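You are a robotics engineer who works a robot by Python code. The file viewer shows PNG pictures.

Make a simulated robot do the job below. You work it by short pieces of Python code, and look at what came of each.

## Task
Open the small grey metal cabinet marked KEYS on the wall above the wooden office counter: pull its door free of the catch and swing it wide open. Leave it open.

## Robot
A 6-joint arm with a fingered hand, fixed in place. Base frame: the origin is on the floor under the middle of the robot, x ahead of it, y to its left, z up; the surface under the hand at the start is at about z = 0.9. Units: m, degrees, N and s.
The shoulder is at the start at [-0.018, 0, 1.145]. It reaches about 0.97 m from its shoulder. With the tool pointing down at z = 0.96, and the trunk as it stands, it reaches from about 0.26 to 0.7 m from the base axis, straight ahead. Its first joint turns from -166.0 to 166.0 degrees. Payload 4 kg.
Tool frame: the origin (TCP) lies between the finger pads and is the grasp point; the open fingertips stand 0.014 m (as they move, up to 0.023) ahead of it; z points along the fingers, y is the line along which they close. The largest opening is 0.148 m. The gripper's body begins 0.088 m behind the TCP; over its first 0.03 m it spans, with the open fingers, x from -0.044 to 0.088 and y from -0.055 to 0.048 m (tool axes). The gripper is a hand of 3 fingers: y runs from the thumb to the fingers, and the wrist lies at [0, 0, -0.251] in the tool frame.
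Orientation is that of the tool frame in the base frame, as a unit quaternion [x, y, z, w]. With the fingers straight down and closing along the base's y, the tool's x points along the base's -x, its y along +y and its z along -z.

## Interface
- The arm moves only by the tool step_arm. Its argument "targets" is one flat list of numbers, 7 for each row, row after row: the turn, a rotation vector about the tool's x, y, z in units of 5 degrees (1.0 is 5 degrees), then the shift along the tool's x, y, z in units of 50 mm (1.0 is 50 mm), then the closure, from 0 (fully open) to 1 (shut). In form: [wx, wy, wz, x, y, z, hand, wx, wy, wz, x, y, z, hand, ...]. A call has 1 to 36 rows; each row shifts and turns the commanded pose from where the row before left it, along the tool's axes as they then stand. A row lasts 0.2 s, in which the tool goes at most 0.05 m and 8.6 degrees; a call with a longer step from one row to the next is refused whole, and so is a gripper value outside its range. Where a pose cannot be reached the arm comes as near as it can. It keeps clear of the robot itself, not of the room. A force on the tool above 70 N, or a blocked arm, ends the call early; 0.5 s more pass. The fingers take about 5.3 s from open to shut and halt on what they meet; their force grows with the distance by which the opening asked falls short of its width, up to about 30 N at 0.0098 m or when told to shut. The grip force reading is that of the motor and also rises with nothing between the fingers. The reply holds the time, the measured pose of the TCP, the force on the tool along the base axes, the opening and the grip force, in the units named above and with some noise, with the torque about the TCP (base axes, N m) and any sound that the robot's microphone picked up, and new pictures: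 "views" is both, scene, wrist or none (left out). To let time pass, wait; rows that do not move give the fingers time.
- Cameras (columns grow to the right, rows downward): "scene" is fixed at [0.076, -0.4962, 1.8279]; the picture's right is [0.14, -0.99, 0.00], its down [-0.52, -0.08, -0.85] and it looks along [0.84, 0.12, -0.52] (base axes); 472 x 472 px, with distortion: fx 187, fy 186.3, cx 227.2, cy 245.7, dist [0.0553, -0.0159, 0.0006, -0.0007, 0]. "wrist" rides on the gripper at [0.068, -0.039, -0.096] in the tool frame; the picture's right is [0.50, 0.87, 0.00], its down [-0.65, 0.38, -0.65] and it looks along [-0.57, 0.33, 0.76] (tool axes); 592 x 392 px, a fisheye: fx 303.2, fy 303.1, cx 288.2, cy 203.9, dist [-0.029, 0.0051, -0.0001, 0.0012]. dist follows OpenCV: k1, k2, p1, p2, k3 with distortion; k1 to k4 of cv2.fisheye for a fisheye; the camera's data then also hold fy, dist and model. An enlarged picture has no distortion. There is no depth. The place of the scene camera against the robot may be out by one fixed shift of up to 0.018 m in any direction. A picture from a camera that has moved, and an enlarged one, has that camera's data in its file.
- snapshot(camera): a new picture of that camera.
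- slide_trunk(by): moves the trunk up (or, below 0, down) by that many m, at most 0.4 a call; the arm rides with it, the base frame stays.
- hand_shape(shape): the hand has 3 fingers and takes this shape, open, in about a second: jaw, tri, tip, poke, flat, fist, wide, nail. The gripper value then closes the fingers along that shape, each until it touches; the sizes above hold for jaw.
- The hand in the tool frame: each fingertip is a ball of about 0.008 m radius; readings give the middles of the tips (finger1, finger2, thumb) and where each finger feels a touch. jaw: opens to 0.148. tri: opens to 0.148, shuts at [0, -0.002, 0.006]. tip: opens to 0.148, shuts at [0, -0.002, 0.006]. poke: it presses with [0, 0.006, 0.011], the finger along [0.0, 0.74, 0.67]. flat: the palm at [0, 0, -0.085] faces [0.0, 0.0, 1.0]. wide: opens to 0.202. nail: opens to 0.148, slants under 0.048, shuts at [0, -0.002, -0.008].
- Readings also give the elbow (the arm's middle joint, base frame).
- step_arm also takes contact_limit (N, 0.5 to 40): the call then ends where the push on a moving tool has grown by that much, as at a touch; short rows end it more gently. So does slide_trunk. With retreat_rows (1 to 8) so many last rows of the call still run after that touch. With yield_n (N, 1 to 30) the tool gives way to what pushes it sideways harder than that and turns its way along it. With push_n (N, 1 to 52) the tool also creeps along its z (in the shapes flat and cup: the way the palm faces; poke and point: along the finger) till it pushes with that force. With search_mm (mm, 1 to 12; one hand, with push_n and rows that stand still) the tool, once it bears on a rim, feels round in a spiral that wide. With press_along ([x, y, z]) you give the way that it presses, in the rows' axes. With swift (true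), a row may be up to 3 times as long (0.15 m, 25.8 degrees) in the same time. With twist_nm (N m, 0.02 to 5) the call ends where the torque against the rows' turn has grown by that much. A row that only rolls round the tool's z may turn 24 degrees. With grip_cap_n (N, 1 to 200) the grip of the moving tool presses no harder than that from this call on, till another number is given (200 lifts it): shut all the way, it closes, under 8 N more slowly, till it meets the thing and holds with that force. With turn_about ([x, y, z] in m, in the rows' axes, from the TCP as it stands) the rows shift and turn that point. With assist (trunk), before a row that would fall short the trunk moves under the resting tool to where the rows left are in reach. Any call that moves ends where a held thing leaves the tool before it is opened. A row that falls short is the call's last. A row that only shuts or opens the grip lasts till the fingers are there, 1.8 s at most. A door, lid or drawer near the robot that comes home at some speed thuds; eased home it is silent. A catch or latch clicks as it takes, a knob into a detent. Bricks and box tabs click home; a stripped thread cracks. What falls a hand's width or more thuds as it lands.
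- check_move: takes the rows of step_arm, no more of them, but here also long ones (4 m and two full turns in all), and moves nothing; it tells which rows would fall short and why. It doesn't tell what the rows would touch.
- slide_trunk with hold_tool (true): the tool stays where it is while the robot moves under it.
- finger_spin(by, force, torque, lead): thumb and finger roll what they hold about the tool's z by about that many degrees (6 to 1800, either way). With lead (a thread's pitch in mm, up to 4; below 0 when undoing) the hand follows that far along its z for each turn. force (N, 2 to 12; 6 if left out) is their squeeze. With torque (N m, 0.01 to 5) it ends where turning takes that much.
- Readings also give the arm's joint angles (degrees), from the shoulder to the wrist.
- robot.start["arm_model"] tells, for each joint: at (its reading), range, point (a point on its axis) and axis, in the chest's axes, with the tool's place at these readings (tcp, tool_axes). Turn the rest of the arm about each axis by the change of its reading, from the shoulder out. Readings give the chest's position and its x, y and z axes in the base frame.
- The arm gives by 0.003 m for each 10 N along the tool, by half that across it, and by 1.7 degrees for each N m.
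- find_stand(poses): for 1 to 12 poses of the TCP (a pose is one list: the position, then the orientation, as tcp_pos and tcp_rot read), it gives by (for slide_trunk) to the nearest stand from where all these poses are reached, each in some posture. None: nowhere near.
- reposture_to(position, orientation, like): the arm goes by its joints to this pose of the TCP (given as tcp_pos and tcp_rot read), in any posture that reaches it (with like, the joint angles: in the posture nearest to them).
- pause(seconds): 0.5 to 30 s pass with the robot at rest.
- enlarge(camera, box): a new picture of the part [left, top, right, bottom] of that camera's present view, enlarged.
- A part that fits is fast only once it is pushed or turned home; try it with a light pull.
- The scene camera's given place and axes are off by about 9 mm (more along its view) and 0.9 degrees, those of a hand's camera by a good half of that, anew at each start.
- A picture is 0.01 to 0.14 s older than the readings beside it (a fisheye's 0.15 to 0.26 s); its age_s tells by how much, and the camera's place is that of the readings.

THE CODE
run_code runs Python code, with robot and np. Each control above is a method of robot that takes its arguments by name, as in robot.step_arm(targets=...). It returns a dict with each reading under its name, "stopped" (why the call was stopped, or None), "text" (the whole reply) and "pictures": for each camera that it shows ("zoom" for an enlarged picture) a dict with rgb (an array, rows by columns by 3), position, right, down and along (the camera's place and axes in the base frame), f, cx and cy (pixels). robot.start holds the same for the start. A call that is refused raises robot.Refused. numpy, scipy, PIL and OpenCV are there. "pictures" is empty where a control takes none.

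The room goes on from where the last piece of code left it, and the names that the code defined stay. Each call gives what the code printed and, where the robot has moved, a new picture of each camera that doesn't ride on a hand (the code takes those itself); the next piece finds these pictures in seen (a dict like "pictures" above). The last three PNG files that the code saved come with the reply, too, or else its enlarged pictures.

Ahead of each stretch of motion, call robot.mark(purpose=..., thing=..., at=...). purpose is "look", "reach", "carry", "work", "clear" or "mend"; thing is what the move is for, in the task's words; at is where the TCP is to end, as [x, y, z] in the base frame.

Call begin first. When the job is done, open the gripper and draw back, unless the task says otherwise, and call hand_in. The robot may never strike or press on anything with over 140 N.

Request:
begin()

```text
The code runs in /workdir/runs/start0.
time: 0.0
tcp_pos: [0.1758, -0.2984, 1.442]
tcp_rot: [-0.001, 1.0, 0.0, 0.0]
wrist_force: [-1.1, -0.1, -0.5]
wrist_torque: [0.03, 0.02, -0.01]
opening: 0.1478
grip_force: 0.1
shape: jaw
fingertips: [[0.0708, 0.0408, 0.0059], [-0.071, 0.0411, 0.0052], [0.0001, -0.0819, 0.0062]]
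joint angles: [66.1, -0.6, 0.0, 63.7, 6.3, 114.2, -153.4]
elbow: [0.0386, -0.0306, 1.516]
trunk travel left (down, up): [-0.293, 0.024]
chest position: [-0.048, 0.0, 1.1495]
chest axes: [[0.994, 0.0004, -0.1096], [-0.0004, 1.0, 0.0], [0.1096, 0.0, 0.994]]
at 0 s; pictures: scene
```

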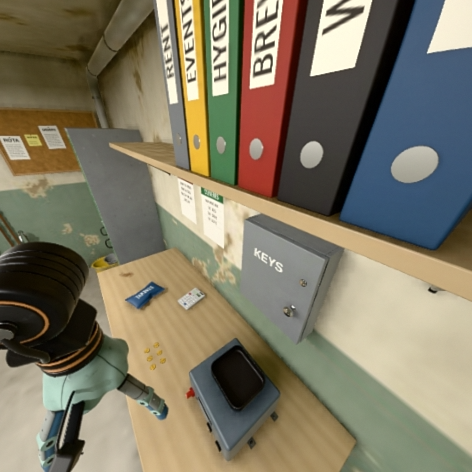

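```python
import numpy as np, cv2, json
from PIL import Image
for k,v in robot.start.items():
    if k not in('pictures','text'): print(k, v)
p=robot.start['pictures']['scene']
print({k:v for k,v in p.items() if k!='rgb'})
w=robot.snapshot(camera='wrist')
print(w['text'])
W0=w['pictures']['wrist']
print({k:v for k,v in W0.items() if k!='rgb'})
Image.fromarray(W0['rgb']).resize((1184,784),Image.LANCZOS).save('w0.png')
z=robot.enlarge(camera='scene',box=[225,200,365,350])
Z0=z['pictures']['zoom']
print({k:v for k,v in Z0.items() if k!='rgb'},Z0['rgb'].shape)
Image.fromarray(Z0['rgb']).save('z0.png')
Image.fromarray(p['rgb']).resize((1180,1180),Image.LANCZOS).save('s0.png')
```

```text
stopped None
time 0.0
tcp_pos [0.1758, -0.2984, 1.442]
tcp_rot [-0.001, 1.0, 0.0, 0.0]
wrist_force [-1.1, -0.1, -0.5]
wrist_torque [0.03, 0.02, -0.01]
opening 0.1478
grip_force 0.1
shape jaw
fingertips [[0.0708, 0.0408, 0.0059], [-0.071, 0.0411, 0.0052], [0.0001, -0.0819, 0.0062]]
joint angles [66.1, -0.6, 0.0, 63.7, 6.3, 114.2, -153.4]
elbow [0.0386, -0.0306, 1.516]
trunk travel left (down, up) [-0.293, 0.024]
chest position [-0.048, 0.0, 1.1495]
chest axes [[0.994, 0.0004, -0.1096], [-0.0004, 1.0, 0.0], [0.1096, 0.0, 0.994]]
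arm_model {'at': [66.1, -0.55, 0.0, 63.67, 6.35, 114.16, -153.42], 'range': [[-164.0, 164.0], [-84.0, 118.0], [0.0, 0.0], [2.0, 147.0], [-164.0, 164.0], [-115.0, 115.0], [-172.0, 172.0]], 'point': [[0.03, 0.0, -0.1675], [0.03, 0.0, 0.0], [0.0296, 0.001, 0.1123], [0.0439, -0.0315, 0.3747], [0.0769, -0.1059, 0.4587], [0.1619, -0.2976, 0.5649], [0.1696, -0.2976, 0.4953]], 'axis': [[0.0, 0.0, -1.0], [0.9143, 0.4051, 0.0], [0.0, 0.0, 0.0], [0.9143, 0.4051, 0.0], [0.3614, -0.8155, 0.4521], [0.8884, 0.4483, 0.0986], [0.1104, -0.0002, -0.9939]], 'slides': [False, False, False, False, False, False, False], 'tcp': [0.1895, -0.2976, 0.3158], 'tool_axes': [[-0.9939, -0.0011, -0.1104], [-0.001, 1.0, -0.0003], [0.1104, -0.0002, -0.9939]]}
{'position': array([ 0.076 , -0.4962,  1.8279]), 'right': array([ 0.145 , -0.9894,  0.    ]), 'down': array([-0.5162, -0.0757, -0.8531]), 'along': array([ 0.8441,  0.1237, -0.5218]), 'f': 187.0, 'cx': 227.2, 'cy': 245.7, 'fy': 186.3, 'dist': array([ 0.0553, -0.0159,  0.0006, -0.0007,  0.    ]), 'model': 'radial', 'age_s': 0.025}
taken
{'position': array([ 0.1075, -0.3367,  1.5382]), 'right': array([-4.998e-01,  8.662e-01,  6.000e-04]), 'down': array([0.6556, 0.3777, 0.6539]), 'along': array([ 0.5662,  0.3272, -0.7567]), 'f': 303.2, 'cx': 288.2, 'cy': 203.9, 'fy': 303.1, 'dist': array([-0.029 ,  0.0051, -0.0001,  0.0012]), 'model': 'fisheye', 'age_s': 0.219}
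{'position': array([ 0.076 , -0.4962,  1.8279]), 'right': array([ 0.145 , -0.9894,  0.    ]), 'down': array([-0.5162, -0.0757, -0.8531]), 'along': array([ 0.8441,  0.1237, -0.5218]), 'f': 593.3, 'cx': 25.9, 'cy': 145.2, 'age_s': 0.025} (472, 472, 3)
at 0 s; pictures: w0.png, z0.png, s0.png
```

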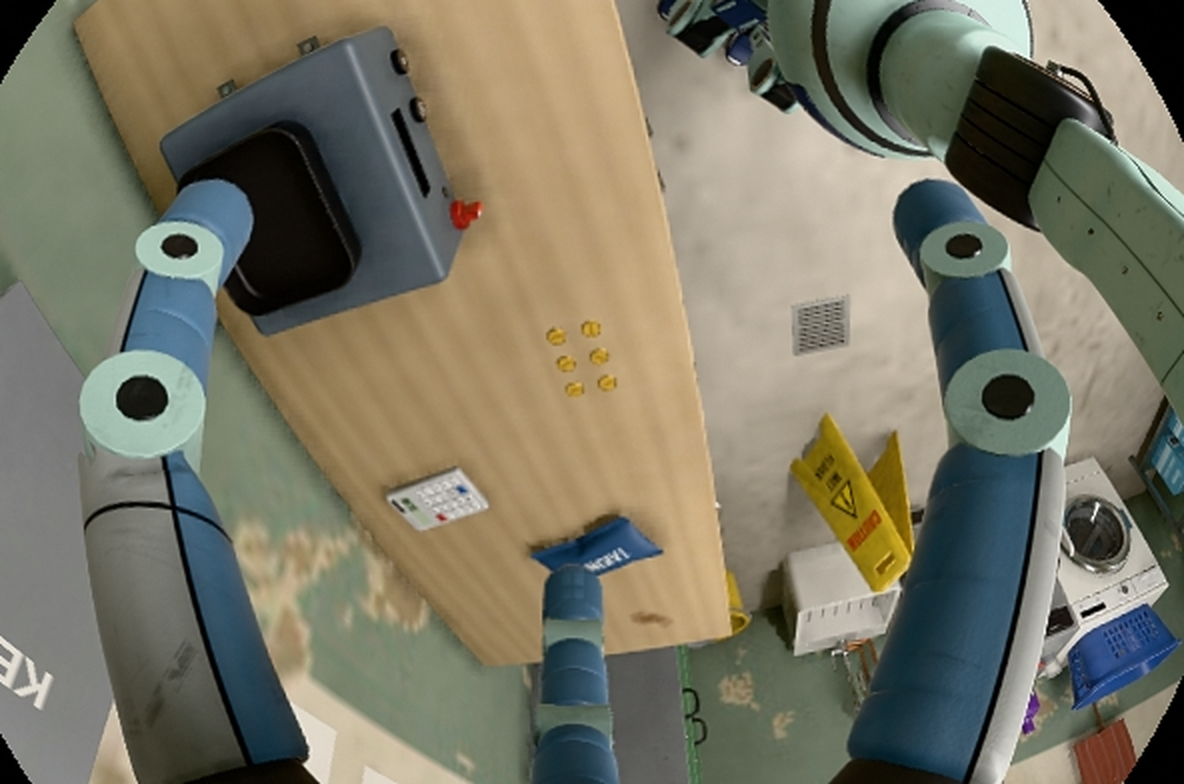

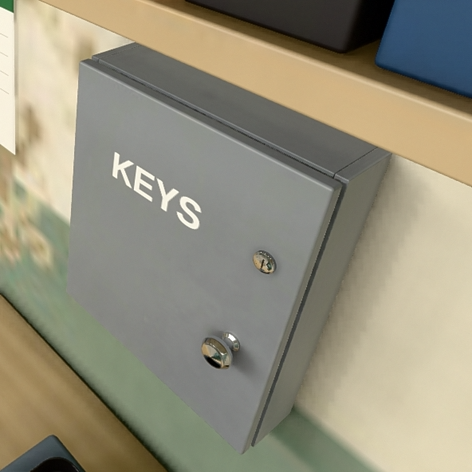

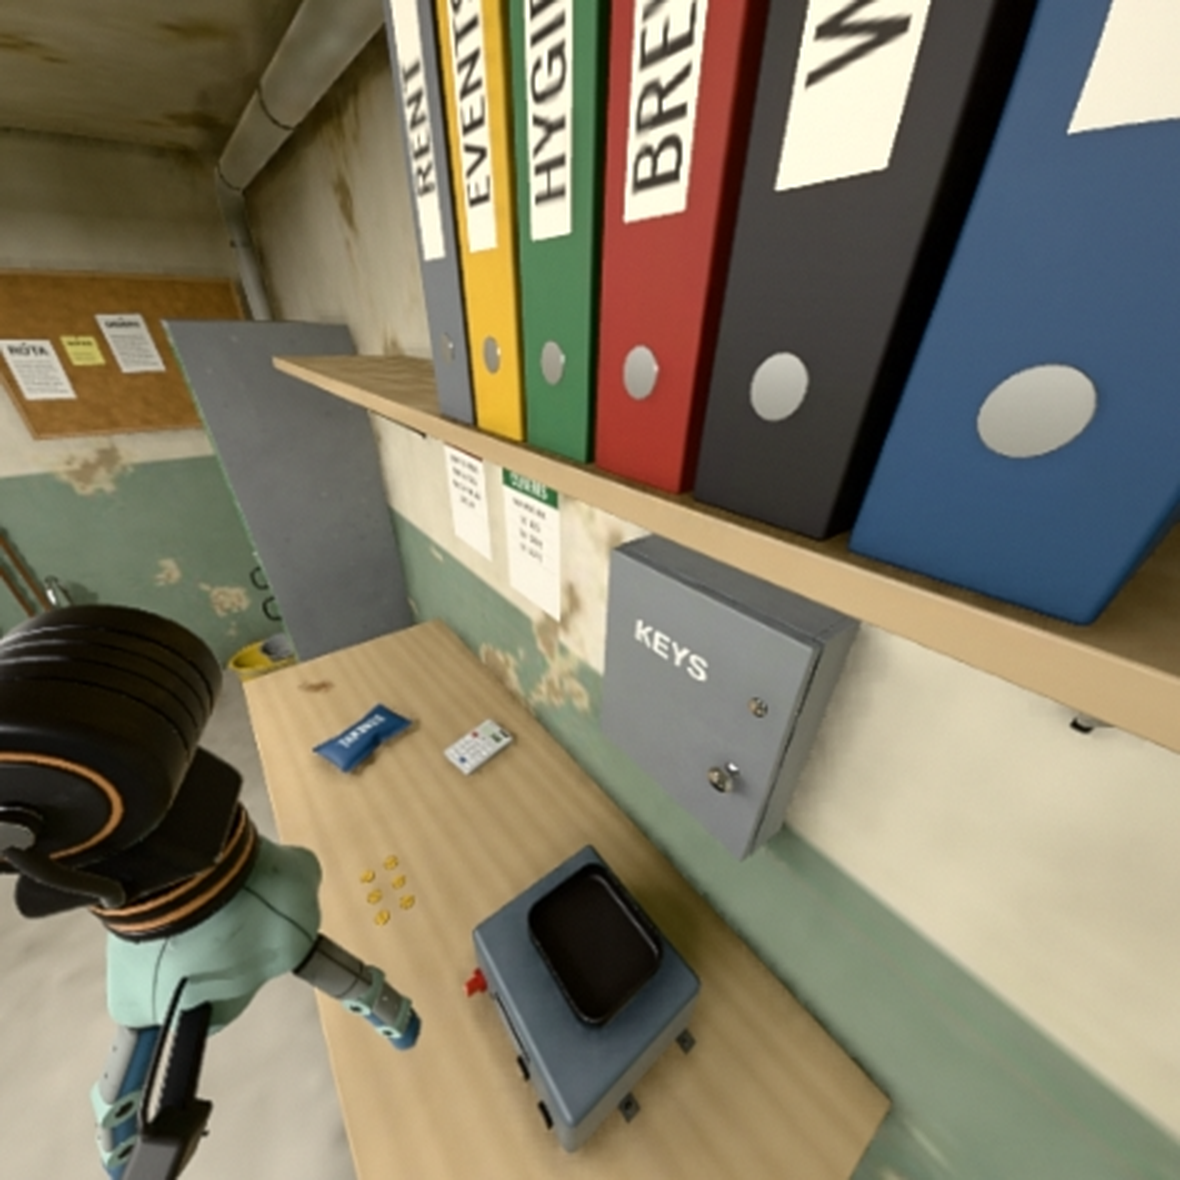

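```python
from scipy.spatial.transform import Rotation as R
S0=robot.start['pictures']['scene']
def ray(p,u,v):
    K=np.array([[p['f'],0,p['cx']],[0,p.get('fy',p['f']),p['cy']],[0,0,1.]])
    pt=np.array([[[u,v]]],float)
    m=p.get('model')
    if m=='fisheye':
        xd=(u-p['cx'])/p['f']; yd=(v-p['cy'])/p['fy']; td=np.hypot(xd,yd); t=td; k=p['dist']
        for i in range(30): t=td/(1+k[0]*t**2+k[1]*t**4+k[2]*t**6+k[3]*t**8)
        c=np.array([np.sin(t)*xd/td,np.sin(t)*yd/td,np.cos(t)])
    elif m=='radial':
        x,y=cv2.undistortPointsIter(pt,K,np.array(p['dist']),None,None,(3,100,1e-9))[0,0]; c=np.array([x,y,1])
    else: c=np.array([(u-p['cx'])/p['f'],(v-p['cy'])/p['f'],1])
    d=c[0]*np.array(p['right'])+c[1]*np.array(p['down'])+c[2]*np.array(p['along'])
    return np.array(p['position']),d/np.linalg.norm(d)
def proj(p,X):
    X=np.array(X,float)-p['position']; c=np.array([X@p['right'],X@p['down'],X@p['along']])
    m=p.get('model')
    if m=='fisheye':
        r=np.hypot(c[0],c[1]); t=np.arctan2(r,c[2]); k=p['dist']; td=t*(1+k[0]*t**2+k[1]*t**4+k[2]*t**6+k[3]*t**8)
        return np.array([p['cx']+p['f']*td*c[0]/r,p['cy']+p['fy']*td*c[1]/r])
    if m=='radial':
        K=np.array([[p['f'],0,p['cx']],[0,p.get('fy',p['f']),p['cy']],[0,0,1.]])
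        return cv2.projectPoints(c[None],np.zeros(3),np.zeros(3),K,np.array(p['dist']))[0][0,0]
    return np.array([p['cx']+p['f']*c[0]/c[2],p['cy']+p['f']*c[1]/c[2]])
def tri(rays):
    A=np.zeros((3,3));b=np.zeros(3)
    for o,d in rays:
        M=np.eye(3)-np.outer(d,d);A+=M;b+=M@o
    X=np.linalg.solve(A,b)
    return X,[round(float(np.linalg.norm(np.cross(X-o,d))),4) for o,d in rays]
def zoom(cam,box,name,scale=2):
    z=robot.enlarge(camera=cam,box=box)['pictures']['zoom']
    im=Image.fromarray(z['rgb']); im.resize((im.width*scale,im.height*scale),Image.LANCZOS).save(name)
    print(name,z['rgb'].shape,{k:v for k,v in z.items() if k!='rgb'})
    return z
Z1=zoom('scene',[270,270,330,330],'z1.png')
Z2=zoom('wrist',[0,110,120,392],'z2.png')
im=Image.fromarray(Z0['rgb']); im.resize((im.width*2,im.height*2),Image.LANCZOS).save('z0.png')
```

```text
z1.png (472, 472, 3) {'position': array([ 0.076 , -0.4962,  1.8279]), 'right': array([ 0.145 , -0.9894,  0.    ]), 'down': array([-0.5162, -0.0757, -0.8531]), 'along': array([ 0.8441,  0.1237, -0.5218]), 'f': 1483.1, 'cx': -333.6, 'cy': -190.4, 'age_s': 0.025}
z2.png (592, 592, 3) {'position': array([ 0.1075, -0.3367,  1.5382]), 'right': array([-4.998e-01,  8.662e-01,  6.000e-04]), 'down': array([0.6556, 0.3777, 0.6539]), 'along': array([ 0.5662,  0.3272, -0.7567]), 'f': 223.1, 'cx': 478.3, 'cy': 113.3, 'age_s': 0.219}
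at 0 s; pictures: z1.png, z2.png, z0.png
```

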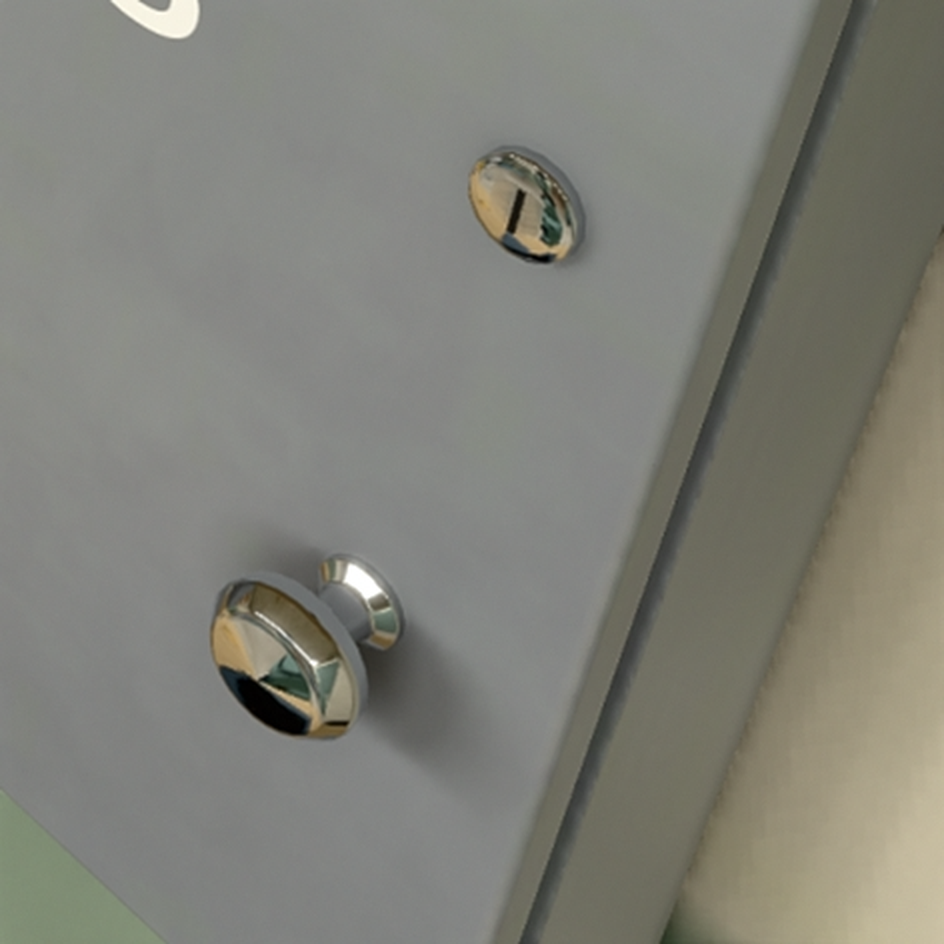

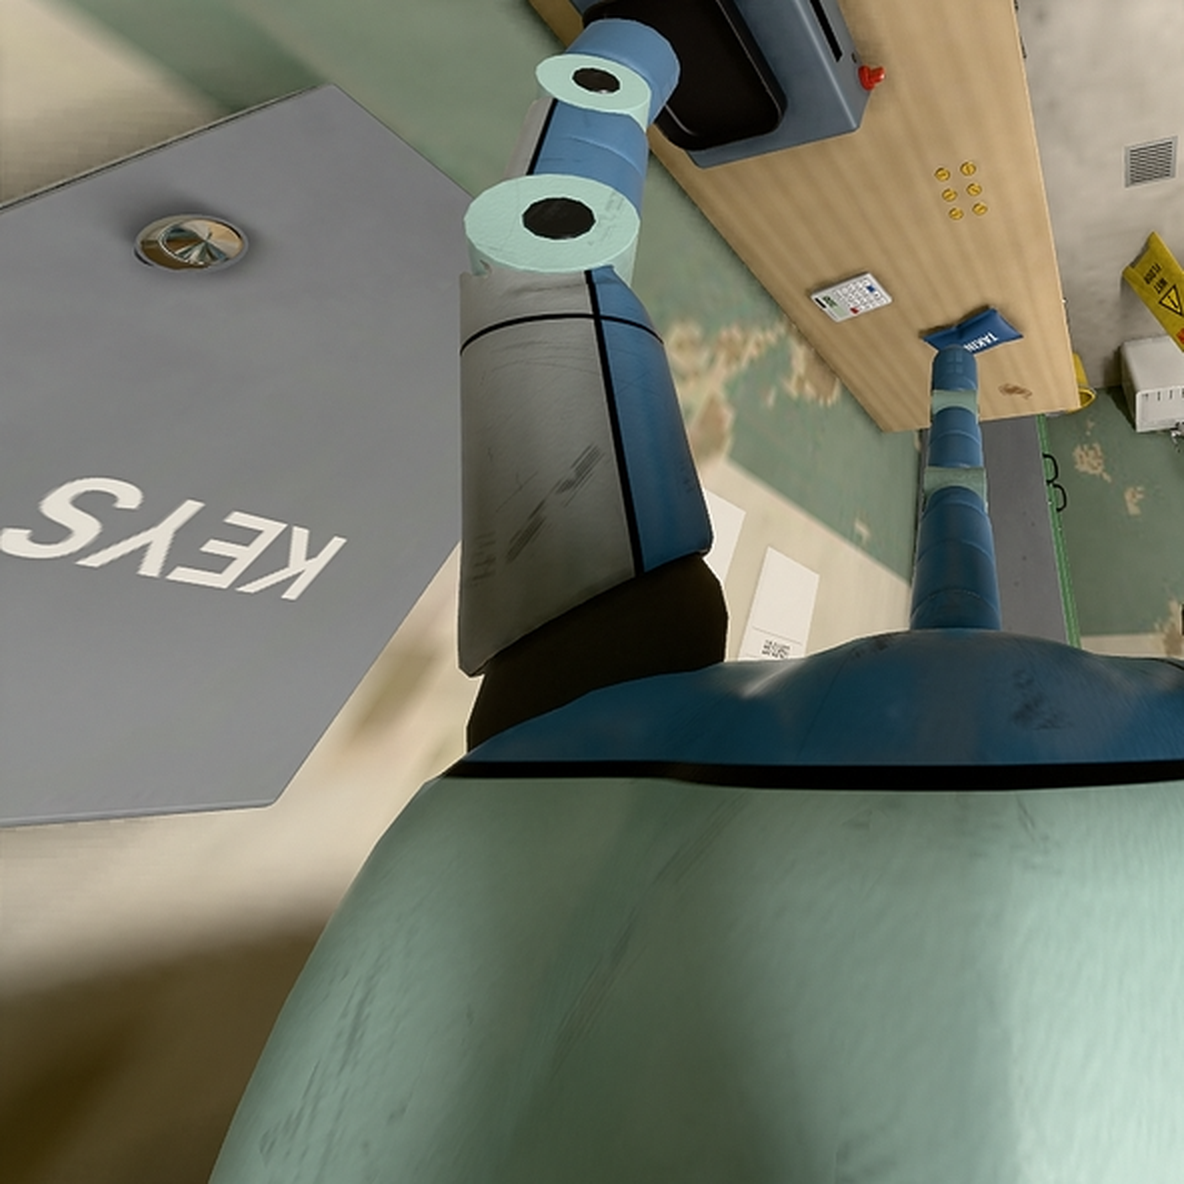

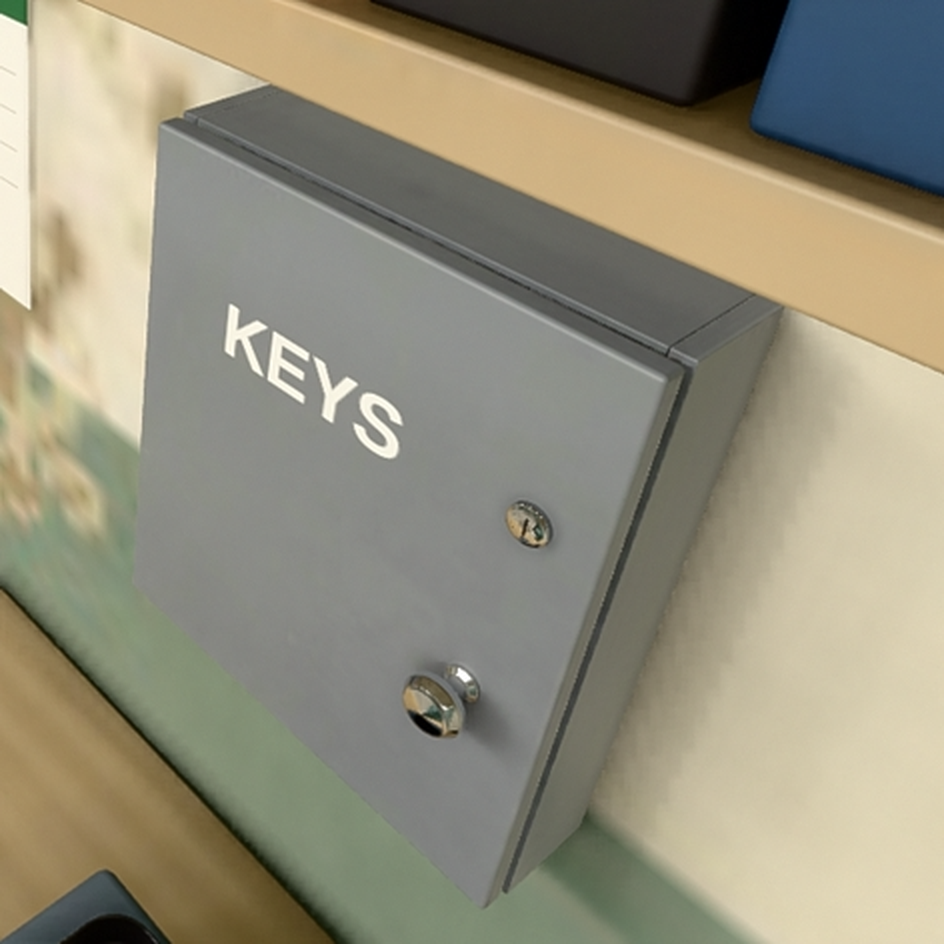

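```python
def r2(p,u,v,s=2): return ray(p,(u+.5)/s-.5,(v+.5)/s-.5)
pts={'knobtip':[r2(Z1,262,679),r2(Z2,202,243)],
'BR':[r2(Z0,485,908),r2(Z2,332,84)],
'TL':[r2(Z0,161,123),r2(Z2,273,803)],
'Ktop':[r2(Z0,229,304),r2(Z2,296,600)],
'Kbot':[r2(Z0,223,351),r2(Z2,346,538)],
'red':[r2(S0,476,983,2.5),r2(W0,464,213)],
'cornerFL':[r2(S0,243,682,2.5),r2(W0,730,637)],
'cornerBL':[r2(S0,438,620,2.5),r2(W0,484,665)],
'cornerBR':[r2(S0,891,1103,2.5),r2(W0,75,22)],
}
for k,v in pts.items():
    X,e=tri(v);print(k,X.round(4),e)
# directions from the vanishing lines
def horiz(p,a,b,s=2):
    n=np.cross(r2(p,*a,s)[1],r2(p,*b,s)[1]); d=np.cross(n,[0,0,1]); d/=np.linalg.norm(d); return d,np.degrees(np.arctan2(d[1],d[0]))
print(horiz(Z0,(161,124),(670,378)),horiz(Z0,(133,581),(485,908)))
print(horiz(Z2,(332,84),(470,194)),horiz(S0,(275,360),(1179,700),2.5),horiz(W0,(614,0),(730,637)),horiz(W0,(75,22),(484,665)))
```

```text
knobtip [ 0.4765 -0.6208  1.3529] [0.0045, 0.0045]
BR [ 0.4693 -0.6743  1.2137] [0.0062, 0.0062]
TL [ 0.6865 -0.4702  1.5628] [0.0033, 0.0033]
Ktop [ 0.6344 -0.5152  1.4803] [0.0038, 0.0038]
Kbot [ 0.6336 -0.5154  1.4483] [0.0054, 0.0054]
red [ 0.3708 -0.3158  0.9764] [0.0098, 0.0098]
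cornerFL [1.1423 0.7386 0.8122] [0.0077, 0.0077]
cornerBL [1.4871 0.1948 0.8813] [0.0154, 0.0154]
cornerBR [ 0.3454 -0.8926  0.9268] [0.0079, 0.0079]
(array([ 0.71501346,  0.69911069, -0.        ]), np.float64(44.35569774460267)) (array([ 0.71449373,  0.69964185, -0.        ]), np.float64(44.398276541340934))
(array([-0.68873583, -0.72501239,  0.        ]), np.float64(-133.53012161519266)) (array([ 0.72793374,  0.68564748, -0.        ]), np.float64(43.28654886144454)) (array([-0.71354283, -0.70061161,  0.        ]), np.float64(-135.52390563360942)) (array([-0.70932707, -0.7048795 ,  0.        ]), np.float64(-135.18019014366928))
at 0 s; pictures: none, as the robot has not moved
```

```python
from scipy.optimize import least_squares
AM=robot.start['arm_model']
def fk(q,st=robot.start,full=False):
    Rm=np.eye(3);t=np.zeros(3);P=[]
    for i in range(7):
        a=np.array(AM['axis'][i]);p=np.array(AM['point'][i])
        P.append(Rm@p+t)
        if not a.any(): continue
        Ri=R.from_rotvec(a/np.linalg.norm(a)*np.radians(q[i]-AM['at'][i])).as_matrix()
        t=t+Rm@(p-Ri@p);Rm=Rm@Ri
    C=np.array(st['chest axes']).T;c=np.array(st['chest position'])
    pos=C@(Rm@np.array(AM['tcp'])+t)+c; Ro=C@Rm@np.array(AM['tool_axes']).T
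    if full: return pos,Ro,[C@p+c for p in P]
    return pos,Ro
print(fk(AM['at']))
idx=[0,1,3,4,5,6]
def ik(pos,Ro,q0,st=robot.start):
    def f(x):
        q=np.zeros(7);q[idx]=x;p,r=fk(q,st)
        return np.r_[(p-pos)*100,R.from_matrix(r@Ro.T).as_rotvec()*30,(x-np.array(q0)[idx])*1e-4]
    s=least_squares(f,np.array(q0)[idx]);q=np.zeros(7);q[idx]=s.x
    return q,np.linalg.norm(s.fun[:6])
def hd(a): return np.array([np.cos(np.radians(a)),np.sin(np.radians(a)),0])
def ori(head,roll,pitch=0):
    # roll 0: thumb on top; + roll clockwise seen from behind
    z=hd(head)*np.cos(np.radians(pitch))+np.array([0,0,-np.sin(np.radians(pitch))]); x=hd(head-90); y=np.cross(z,x)
    return np.c_[x,y,z]@R.from_euler('z',roll,degrees=True).as_matrix()
H=np.array([0.69,-0.477,1.353]);K=np.array([0.484,-0.628,1.353])
def knob(th): return H+R.from_euler('z',-th,degrees=True).apply(K-H)
from scipy.spatial.transform import Slerp
p0=np.array(robot.start['tcp_pos']);R0=R.from_quat(robot.start['tcp_rot'])
for roll in (30,-90,150):
  for off0 in (12,):
    print('roll',roll,off0)
    q=np.array(AM['at']);Rg=ori(-45+off0,roll);pg=K-0.1*Rg[:,2]
    sl=Slerp([0,1],R.concatenate([R0,R.from_matrix(Rg)]))
    for s in np.linspace(0,1,21):
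        q,e=ik(p0+(pg-p0)*s,sl(s).as_matrix(),q)
        if round(s*20)%4==0: print('  s',round(s,2),q.round(0),round(e,3))
    for th in range(0,116,5):
        off=off0+(42-off0)*min(1,th/105)
        q,e=ik(knob(th),ori(-45-th+off,roll),q)
        if th%10==0: print('  th',th,round(off),q.round(0),round(e,3))
```

```text
(array([ 0.17509372, -0.2975242 ,  1.442636  ]), array([[-1.00003600e+00, -1.42688000e-03,  8.06240000e-04],
       [-1.49756000e-03,  9.99999600e-01, -1.55840000e-04],
       [-8.06160000e-04, -1.88600000e-04, -1.00003644e+00]]))
roll 30 12
  s 0.0 [  66.   -0.    0.   64.    6.  114. -153.] 0.0
  s 0.2 [  67.   -4.    0.   73.   12.   91. -159.] 0.0
  s 0.4 [  68.   -6.    0.   85.   22.   66. -169.] 0.0
  s 0.6 [  69.   -4.    0.   96.   43.   42. -191.] 0.0
  s 0.8 [  69.    3.    0.  102.   90.   32. -240.] 0.0
  s 1.0 [  67.   17.    0.   99.  129.   46. -282.] 0.0
  th 0 12 [  61.   30.    0.   78.  127.   36. -277.] 0.0
  th 10 15 [  58.   21.    0.   92.  145.   33. -294.] 0.0
  th 20 18 [  54.   14.    0.  102.  168.   31. -315.] 0.0
  th 30 21 [  47.    8.    0.  110.  195.   32. -338.] 0.0
  th 40 23 [  38.    5.    0.  113.  221.   39. -360.] 0.0
  th 50 26 [  28.    4.    0.  113.  240.   49. -374.] 0.0
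  th 60 29 [  19.    7.    0.  109.  253.   62. -383.] 0.0
  th 70 32 [  11.   12.    0.  101.  262.   74. -389.] 0.0
  th 80 35 [   6.   20.    0.   89.  268.   85. -395.] 0.0
  th 90 38 [   2.   30.    0.   73.  272.   95. -401.] 0.0
  th 100 41 [   0.   43.    0.   48.  272.  104. -412.] 0.0
  th 110 42 [  -0.   62.    0.   12.  265.  109. -430.] 3.09
roll -90 12
  s 0.0 [  66.   -0.    0.   64.    6.  114. -153.] 0.0
  s 0.2 [  54.   -4.    0.   73.  -10.   90. -166.] 0.0
  s 0.4 [  48.   -8.    0.   90.  -24.   60. -176.] 0.0
  s 0.6 [  50.   -9.    0.  104.  -40.   24. -182.] 0.0
  s 0.8 [  59.   -0.    0.  110.  -25.  -15. -221.] 0.0
  s 1.0 [  67.   17.    0.   99.  -51.  -45. -222.] 0.0
  th 0 12 [  61.   30.    0.   78.  -53.  -36. -217.] 0.0
  th 10 15 [  58.   21.    0.   92.  -35.  -33. -234.] 0.0
  th 20 18 [  54.   14.    0.  102.  -12.  -31. -255.] 0.0
  th 30 21 [  47.    8.    0.  110.   15.  -32. -278.] 0.0
  th 40 23 [  38.    5.    0.  113.   41.  -39. -300.] 0.0
  th 50 26 [  28.    4.    0.  113.   60.  -49. -314.] 0.0
  th 60 29 [  19.    7.    0.  109.   73.  -62. -323.] 0.0
  th 70 32 [  11.   12.    0.  101.   82.  -74. -329.] 0.0
  th 80 35 [   6.   20.    0.   89.   88.  -85. -335.] 0.0
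  th 90 38 [   2.   30.    0.   73.   92.  -95. -341.] 0.0
  th 100 41 [   0.   43.    0.   48.   92. -104. -352.] 0.0
  th 110 42 [  -0.   62.    0.   12.   85. -109. -370.] 3.086
roll 150 12
  s 0.0 [  66.   -0.    0.   64.    6.  114. -153.] 0.0
  s 0.2 [  75.    4.    0.   65.   26.  104. -143.] 0.0
  s 0.4 [  79.    6.    0.   74.   44.   89. -136.] 0.0
  s 0.6 [  80.    8.    0.   85.   63.   71. -135.] 0.0
  s 0.8 [  75.   11.    0.   95.   90.   55. -143.] 0.0
  s 1.0 [  67.   17.    0.   99.  129.   46. -162.] 0.0
  th 0 12 [  61.   30.    0.   78.  127.   36. -157.] 0.0
  th 10 15 [  58.   21.    0.   92.  145.   33. -174.] 0.0
  th 20 18 [  54.   14.    0.  102.  168.   31. -195.] 0.0
  th 30 21 [  47.    8.    0.  110.  195.   32. -218.] 0.0
  th 40 23 [  38.    5.    0.  113.  221.   39. -240.] 0.0
  th 50 26 [  28.    4.    0.  113.  240.   49. -254.] 0.0
  th 60 29 [  19.    7.    0.  109.  253.   62. -263.] 0.0
  th 70 32 [  11.   12.    0.  101.  262.   74. -269.] 0.0
  th 80 35 [   6.   20.    0.   89.  268.   85. -275.] 0.0
  th 90 38 [   2.   29.    0.   73.  272.   95. -281.] 0.0
  th 100 41 [   0.   43.    0.   48.  272.  104. -292.] 0.0
  th 110 42 [  -0.   62.    0.   12.  265.  109. -310.] 3.084
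at 0 s; pictures: none, as the robot has not moved
```

```python
qa=np.array(AM['at']);Rg=ori(-33,150);pg=K-0.11*Rg[:,2]
qb,e=ik(pg,Rg,[67,17,0,99,-51,-45,18]);print(qb.round(1),e)
n=hd(135);u=hd(225)
for s in np.linspace(0,1,11):
    p,r,P=fk(qa+(qb-qa)*s,full=True)
    tips=[p+r@np.array(t) for t in robot.start['fingertips']]
    print(round(s,1),p.round(3),'n tcp',round((p-H)@n,3),'min tip n',round(min((t-H)@n for t in tips),3),'wrist',P[5].round(3),round((P[5]-H)@n,3),'elbow',P[3].round(3))
def onplane(r,p,nn): o,d=r; return o+d*((p-o)@nn)/(d@nn)
wallp=onplane(r2(Z0,586,817),np.array([0,0,1.2137]),np.array([0,0,1.]));print('wall',wallp,(wallp-H)@n)
sb=onplane(r2(S0,405,356,2.5),wallp,n);print('shelf back',sb)
for zz in (1.66,1.70,1.74):
    sf=onplane(r2(S0,1179,700,2.5),np.array([0,0,zz]),np.array([0,0,1.]));print('shelf front',sf,(sf-H)@n)
print(proj(W0,K),proj(W0,[0.6865,-0.4702,1.5628]),proj(W0,[0.4693,-0.6743,1.2137]))
Z3=zoom('wrist',[0,130,60,260],'z3.png')
Z4=zoom('scene',[20,330,190,472],'z4.png')
Z5=zoom('wrist',[0,290,100,392],'z5.png')
```

```text
[ 67.8  16.1   0.  100.7 -51.5 -46.4  18. ] 6.859674456671609e-08
0.0 [ 0.175 -0.298  1.443] n tcp 0.491 min tip n 0.433 wrist [ 0.175 -0.298  1.693] 0.491 elbow [ 0.037 -0.031  1.517]
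0.1 [ 0.181 -0.375  1.418] n tcp 0.432 min tip n 0.385 wrist [ 0.182 -0.323  1.663] 0.468 elbow [ 0.041 -0.041  1.516]
0.2 [ 0.182 -0.449  1.403] n tcp 0.379 min tip n 0.314 wrist [ 0.187 -0.346  1.631] 0.448 elbow [ 0.045 -0.051  1.514]
0.3 [ 0.185 -0.514  1.396] n tcp 0.33 min tip n 0.257 wrist [ 0.191 -0.366  1.598] 0.431 elbow [ 0.049 -0.061  1.511]
0.4 [ 0.195 -0.57   1.395] n tcp 0.285 min tip n 0.212 wrist [ 0.194 -0.384  1.564] 0.416 elbow [ 0.053 -0.071  1.509]
0.5 [ 0.213 -0.612  1.398] n tcp 0.242 min tip n 0.179 wrist [ 0.195 -0.399  1.529] 0.405 elbow [ 0.056 -0.081  1.506]
0.6 [ 0.241 -0.639  1.399] n tcp 0.203 min tip n 0.155 wrist [ 0.195 -0.411  1.494] 0.397 elbow [ 0.06  -0.091  1.503]
0.7 [ 0.277 -0.648  1.396] n tcp 0.17 min tip n 0.14 wrist [ 0.193 -0.421  1.458] 0.391 elbow [ 0.063 -0.101  1.499]
0.8 [ 0.318 -0.64   1.387] n tcp 0.148 min tip n 0.131 wrist [ 0.191 -0.427  1.423] 0.388 elbow [ 0.066 -0.111  1.496]
0.9 [ 0.359 -0.612  1.372] n tcp 0.139 min tip n 0.129 wrist [ 0.187 -0.431  1.388] 0.389 elbow [ 0.07  -0.12   1.492]
1.0 [ 0.392 -0.568  1.353] n tcp 0.146 min tip n 0.132 wrist [ 0.182 -0.432  1.353] 0.392 elbow [ 0.073 -0.13   1.487]
wall [ 0.54035072 -0.73836763  1.2137    ] -0.07899680473273216
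shelf back [1.40621068 0.12749233 1.75802993]
shelf front [ 0.31051334 -0.77818393  1.66      ] 0.055368390865965914
shelf front [ 0.25464357 -0.71100491  1.7       ] 0.14237702042732212
shelf front [ 0.19877381 -0.64382589  1.74      ] 0.2293856499886783
[-19.78734357 214.87568573] [ 39.02940416 416.23975791] [ 10.17437383 143.72510361]
z3.png (592, 592, 3) {'position': array([ 0.1075, -0.3367,  1.5382]), 'right': array([-4.998e-01,  8.662e-01,  6.000e-04]), 'down': array([0.6556, 0.3777, 0.6539]), 'along': array([ 0.5662,  0.3272, -0.7567]), 'f': 867.8, 'cx': 1372.4, 'cy': 338.7, 'age_s': 0.219}
z4.png (472, 472, 3) {'position': array([ 0.076 , -0.4962,  1.8279]), 'right': array([ 0.145 , -0.9894,  0.    ]), 'down': array([-0.5162, -0.0757, -0.8531]), 'along': array([ 0.8441,  0.1237, -0.5218]), 'f': 540.9, 'cx': 574.1, 'cy': -195.7, 'age_s': 0.025}
z5.png (592, 592, 3) {'position': array([ 0.1075, -0.3367,  1.5382]), 'right': array([-4.998e-01,  8.662e-01,  6.000e-04]), 'down': array([0.6556, 0.3777, 0.6539]), 'along': array([ 0.5662,  0.3272, -0.7567]), 'f': 328.9, 'cx': 705.1, 'cy': -113.5, 'age_s': 0.219}
at 0 s; pictures: z3.png, z4.png, z5.png
```

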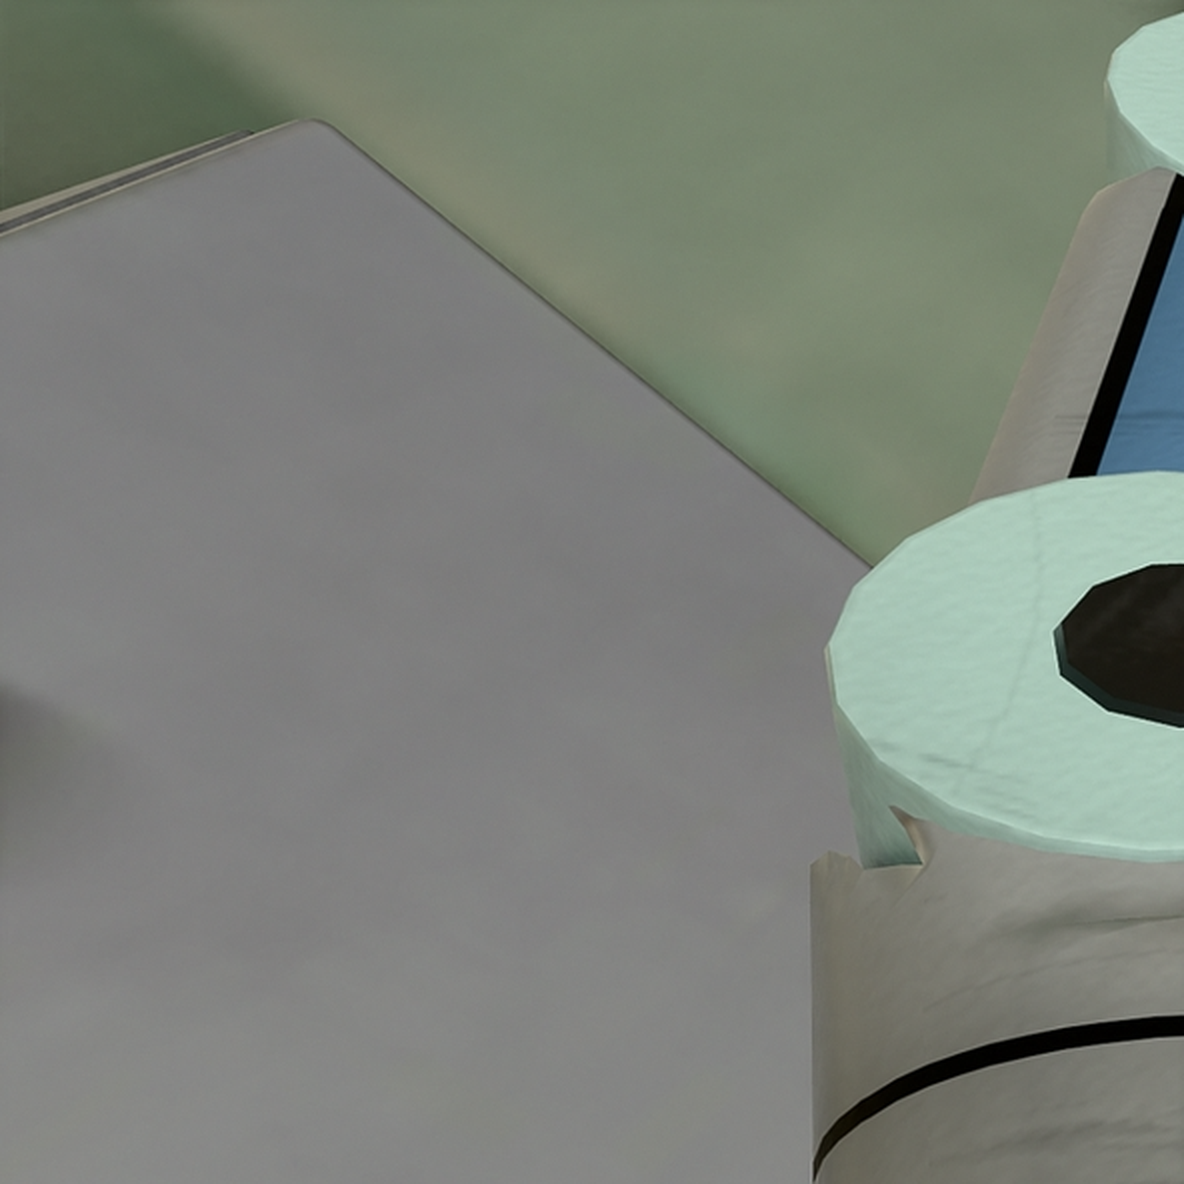

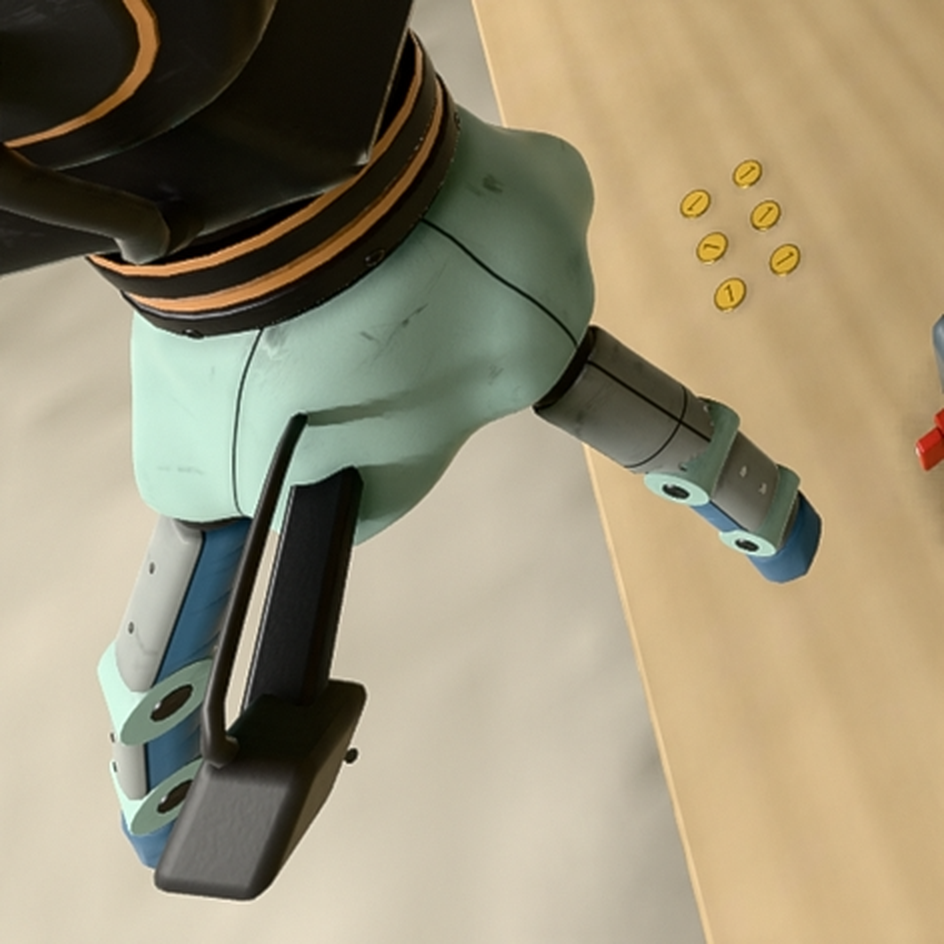

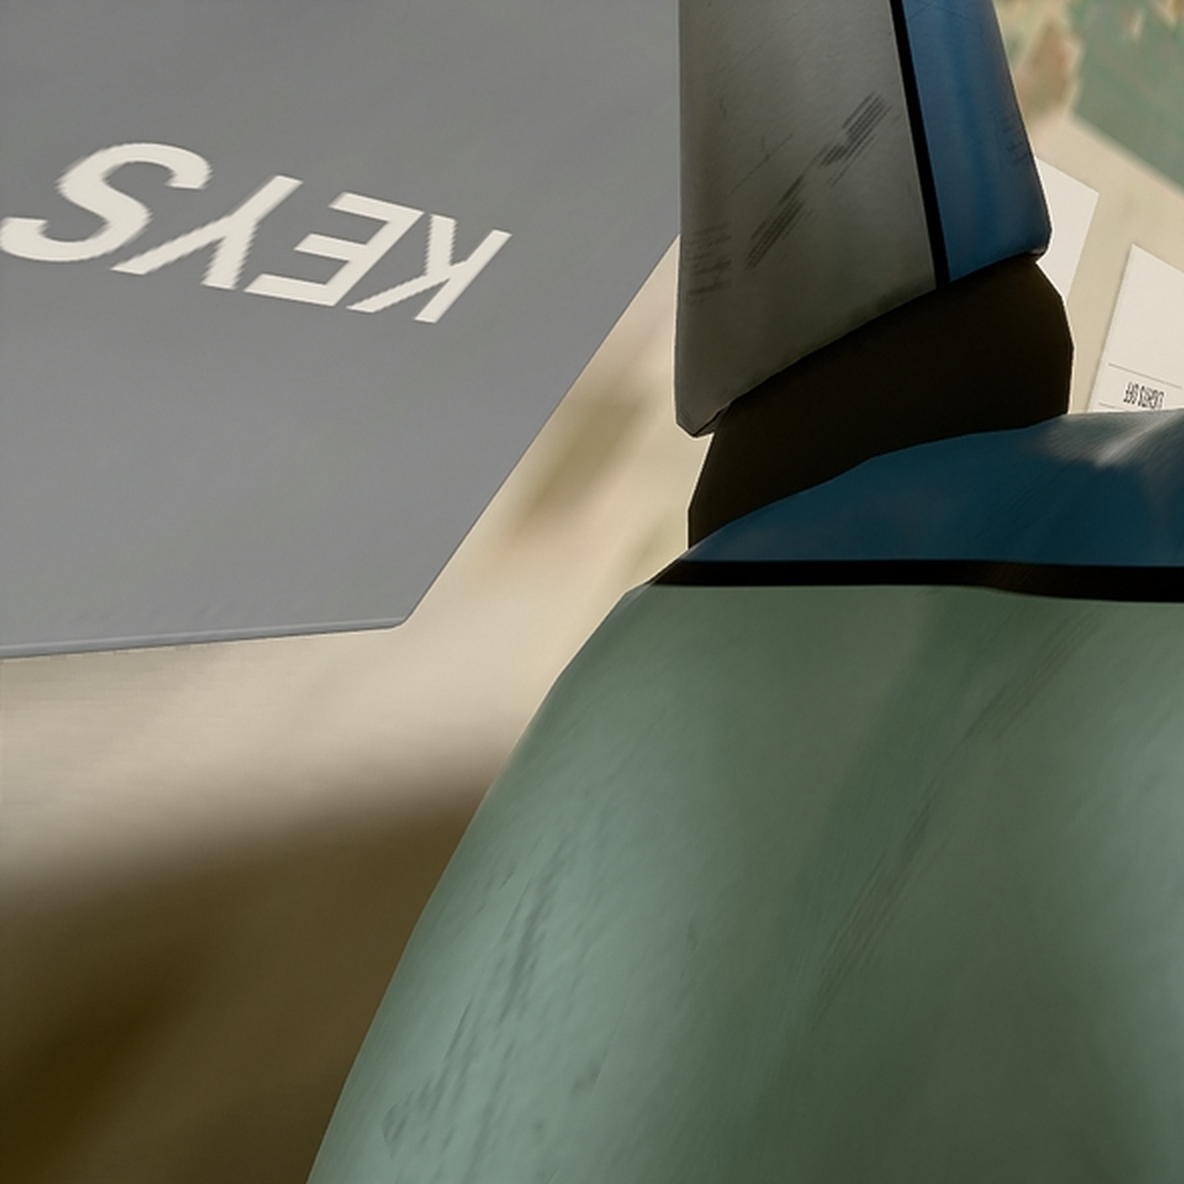

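```python
def show(r):
    print({k:v for k,v in r.items() if k not in('pictures','text','arm_model')})
robot.mark(purpose='reach',thing='knob of the KEYS cabinet door',at=K.round(3).tolist())
st=robot.reposture_to(position=pg.tolist(),orientation=R.from_matrix(Rg).as_quat().tolist(),like=qb.tolist())
print(st['text'])
W1=robot.snapshot(camera='wrist')['pictures']['wrist']
Image.fromarray(W1['rgb']).resize((1184,784),Image.LANCZOS).save('w1.png')
c=proj(W1,K);print(c)
Z6=zoom('wrist',[int(c[0]-55),int(c[1]-55),int(c[0]+55),int(c[1]+55)],'z6.png')
st1=st
```

```text
time: 3.8
tcp_pos: [0.3911, -0.5675, 1.3525]
tcp_rot: [0.514, 0.487, 0.167, 0.686]
wrist_force: [-0.4, 0.2, 0.0]
wrist_torque: [-0.03, 0.01, 0.03]
opening: 0.1479
grip_force: 0.1
shape: jaw
fingertips: [[0.0708, 0.0408, 0.0059], [-0.071, 0.0411, 0.0052], [0.0001, -0.0819, 0.0062]]
joint angles: [67.9, 16.1, 0.0, 100.6, -51.8, -46.4, 18.4]
elbow: [0.0746, -0.1323, 1.4879]
trunk travel left (down, up): [-0.293, 0.024]
chest position: [-0.048, 0.0, 1.1495]
chest axes: [[0.994, 0.0, -0.1095], [0.0, 1.0, 0.0], [0.1095, 0.0, 0.994]]
[288.13654195  99.66193636]
z6.png (592, 592, 3) {'position': array([ 0.3325, -0.4825,  1.2847]), 'right': array([0.4703, 0.7257, 0.5021]), 'down': array([-0.7545,  0.0355,  0.6553]), 'along': array([ 0.4577, -0.6871,  0.5643]), 'f': 1376.0, 'cx': 297.0, 'cy': 820.5, 'age_s': 0.228}
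at 4 s; pictures: scene, w1.png, z6.png
```

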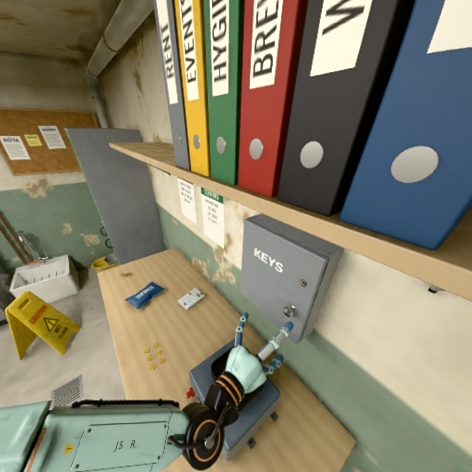

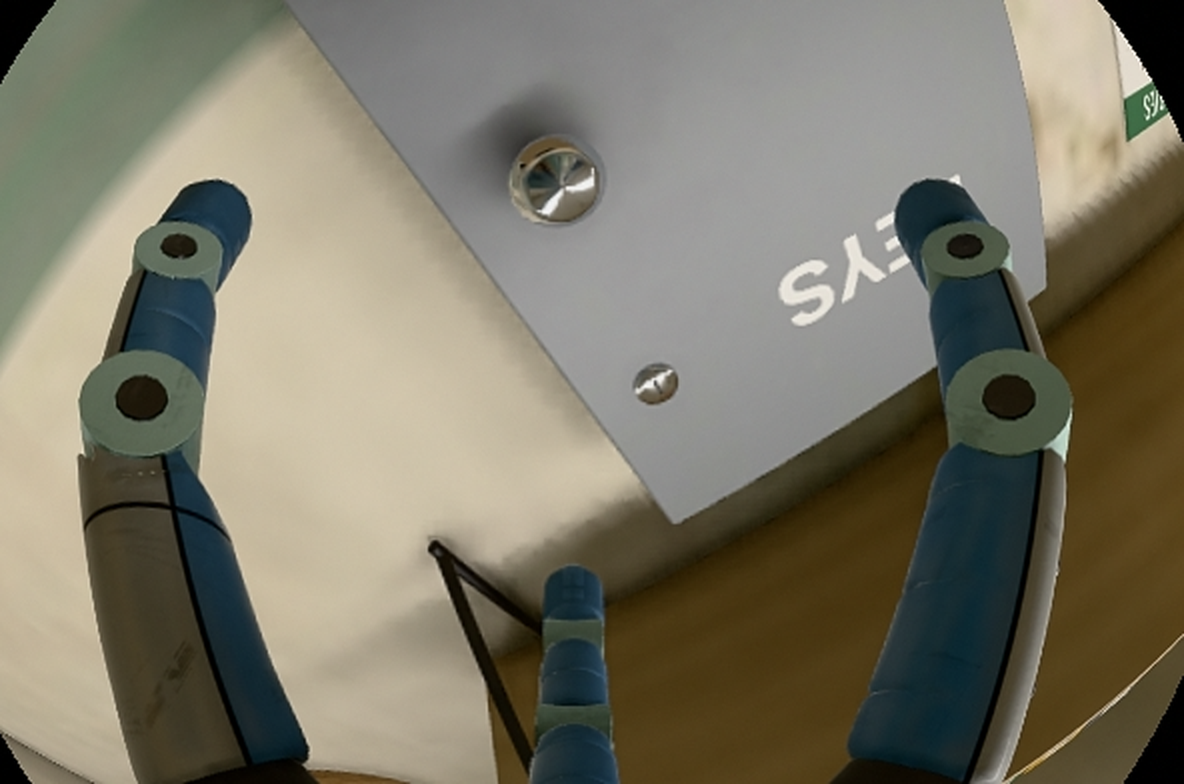

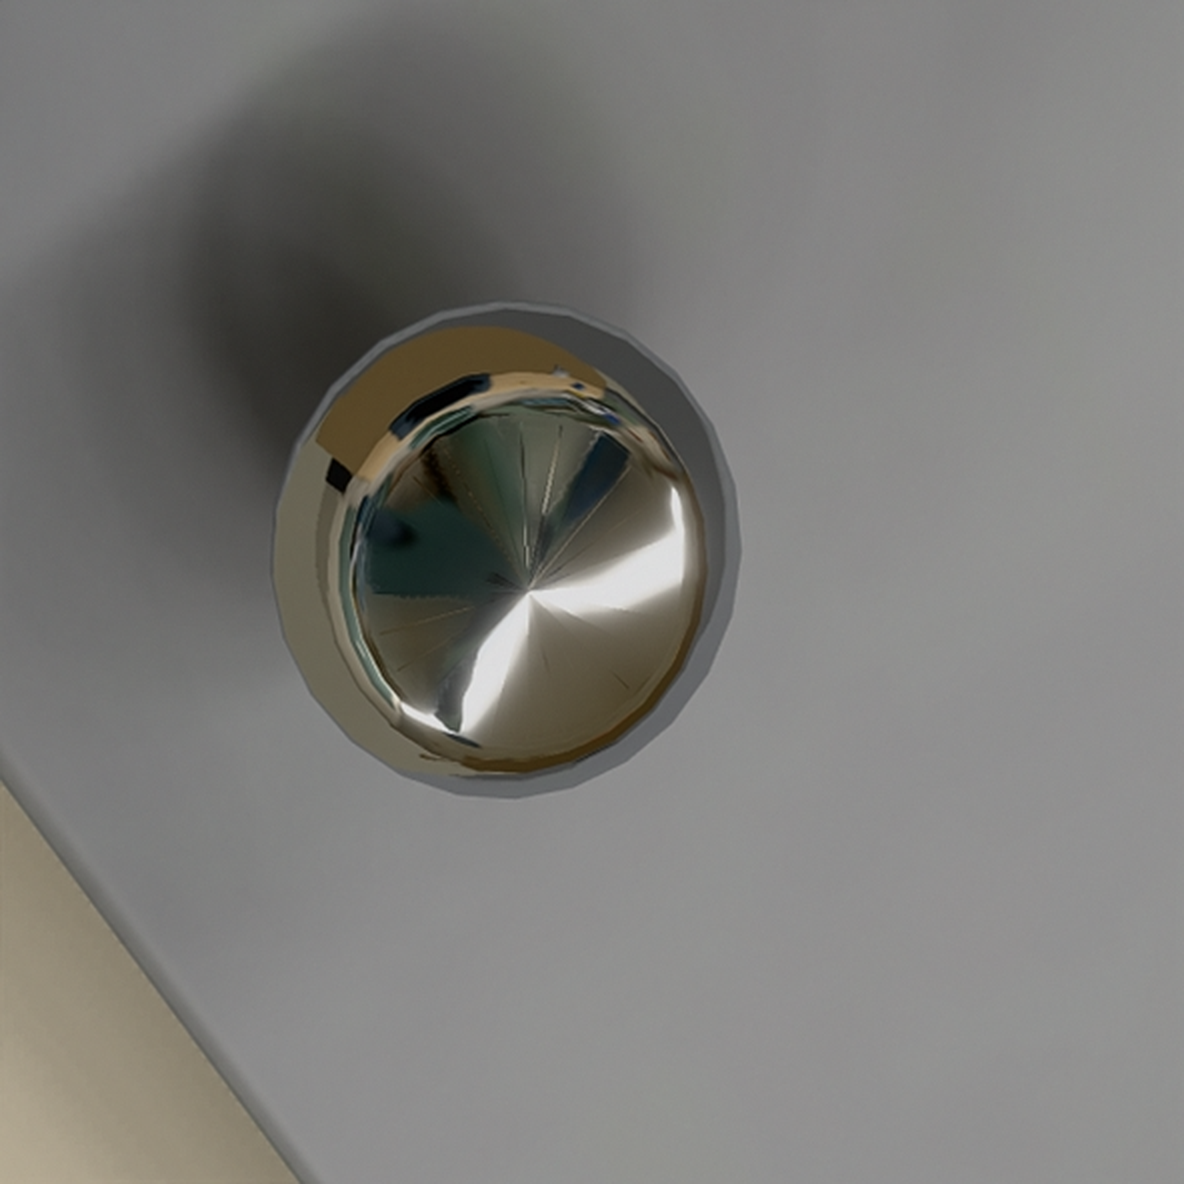

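```python
Z7=zoom('wrist',[300,70,540,280],'z7.png')
Z8=zoom('wrist',[80,0,520,60],'z8.png')
Z9=zoom('scene',[215,290,315,390],'z9.png')
Rt=R.from_quat(st1['tcp_rot']).as_matrix()
for t in st1['fingertips']:
    X=np.array(st1['tcp_pos'])+Rt@np.array(t); print(proj(W1,X)*2+.5,proj(Z9,X)*2+.5)
```

```text
z7.png (592, 592, 3) {'position': array([ 0.3325, -0.4825,  1.2847]), 'right': array([0.4703, 0.7257, 0.5021]), 'down': array([-0.7545,  0.0355,  0.6553]), 'along': array([ 0.4577, -0.6871,  0.5643]), 'f': 482.9, 'cx': -18.9, 'cy': 373.0, 'age_s': 0.228}
z8.png (592, 592, 3) {'position': array([ 0.3325, -0.4825,  1.2847]), 'right': array([0.4703, 0.7257, 0.5021]), 'down': array([-0.7545,  0.0355,  0.6553]), 'along': array([ 0.4577, -0.6871,  0.5643]), 'f': 250.8, 'cx': 268.7, 'cy': 502.9, 'age_s': 0.228}
z9.png (472, 472, 3) {'position': array([ 0.076 , -0.4962,  1.8279]), 'right': array([ 0.145 , -0.9894,  0.    ]), 'down': array([-0.5162, -0.0757, -0.8531]), 'along': array([ 0.8441,  0.1237, -0.5218]), 'f': 893.7, 'cx': 57.9, 'cy': -205.5, 'age_s': 0.033}
[931.0441945  220.46484155] [305.22016356 290.86544802]
[576.53062467 588.93943673] [717.27513878 385.93510909]
[222.26236012 218.57576194] [630.99784965 684.37301191]
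at 4 s; pictures: z7.png, z8.png, z9.png
```

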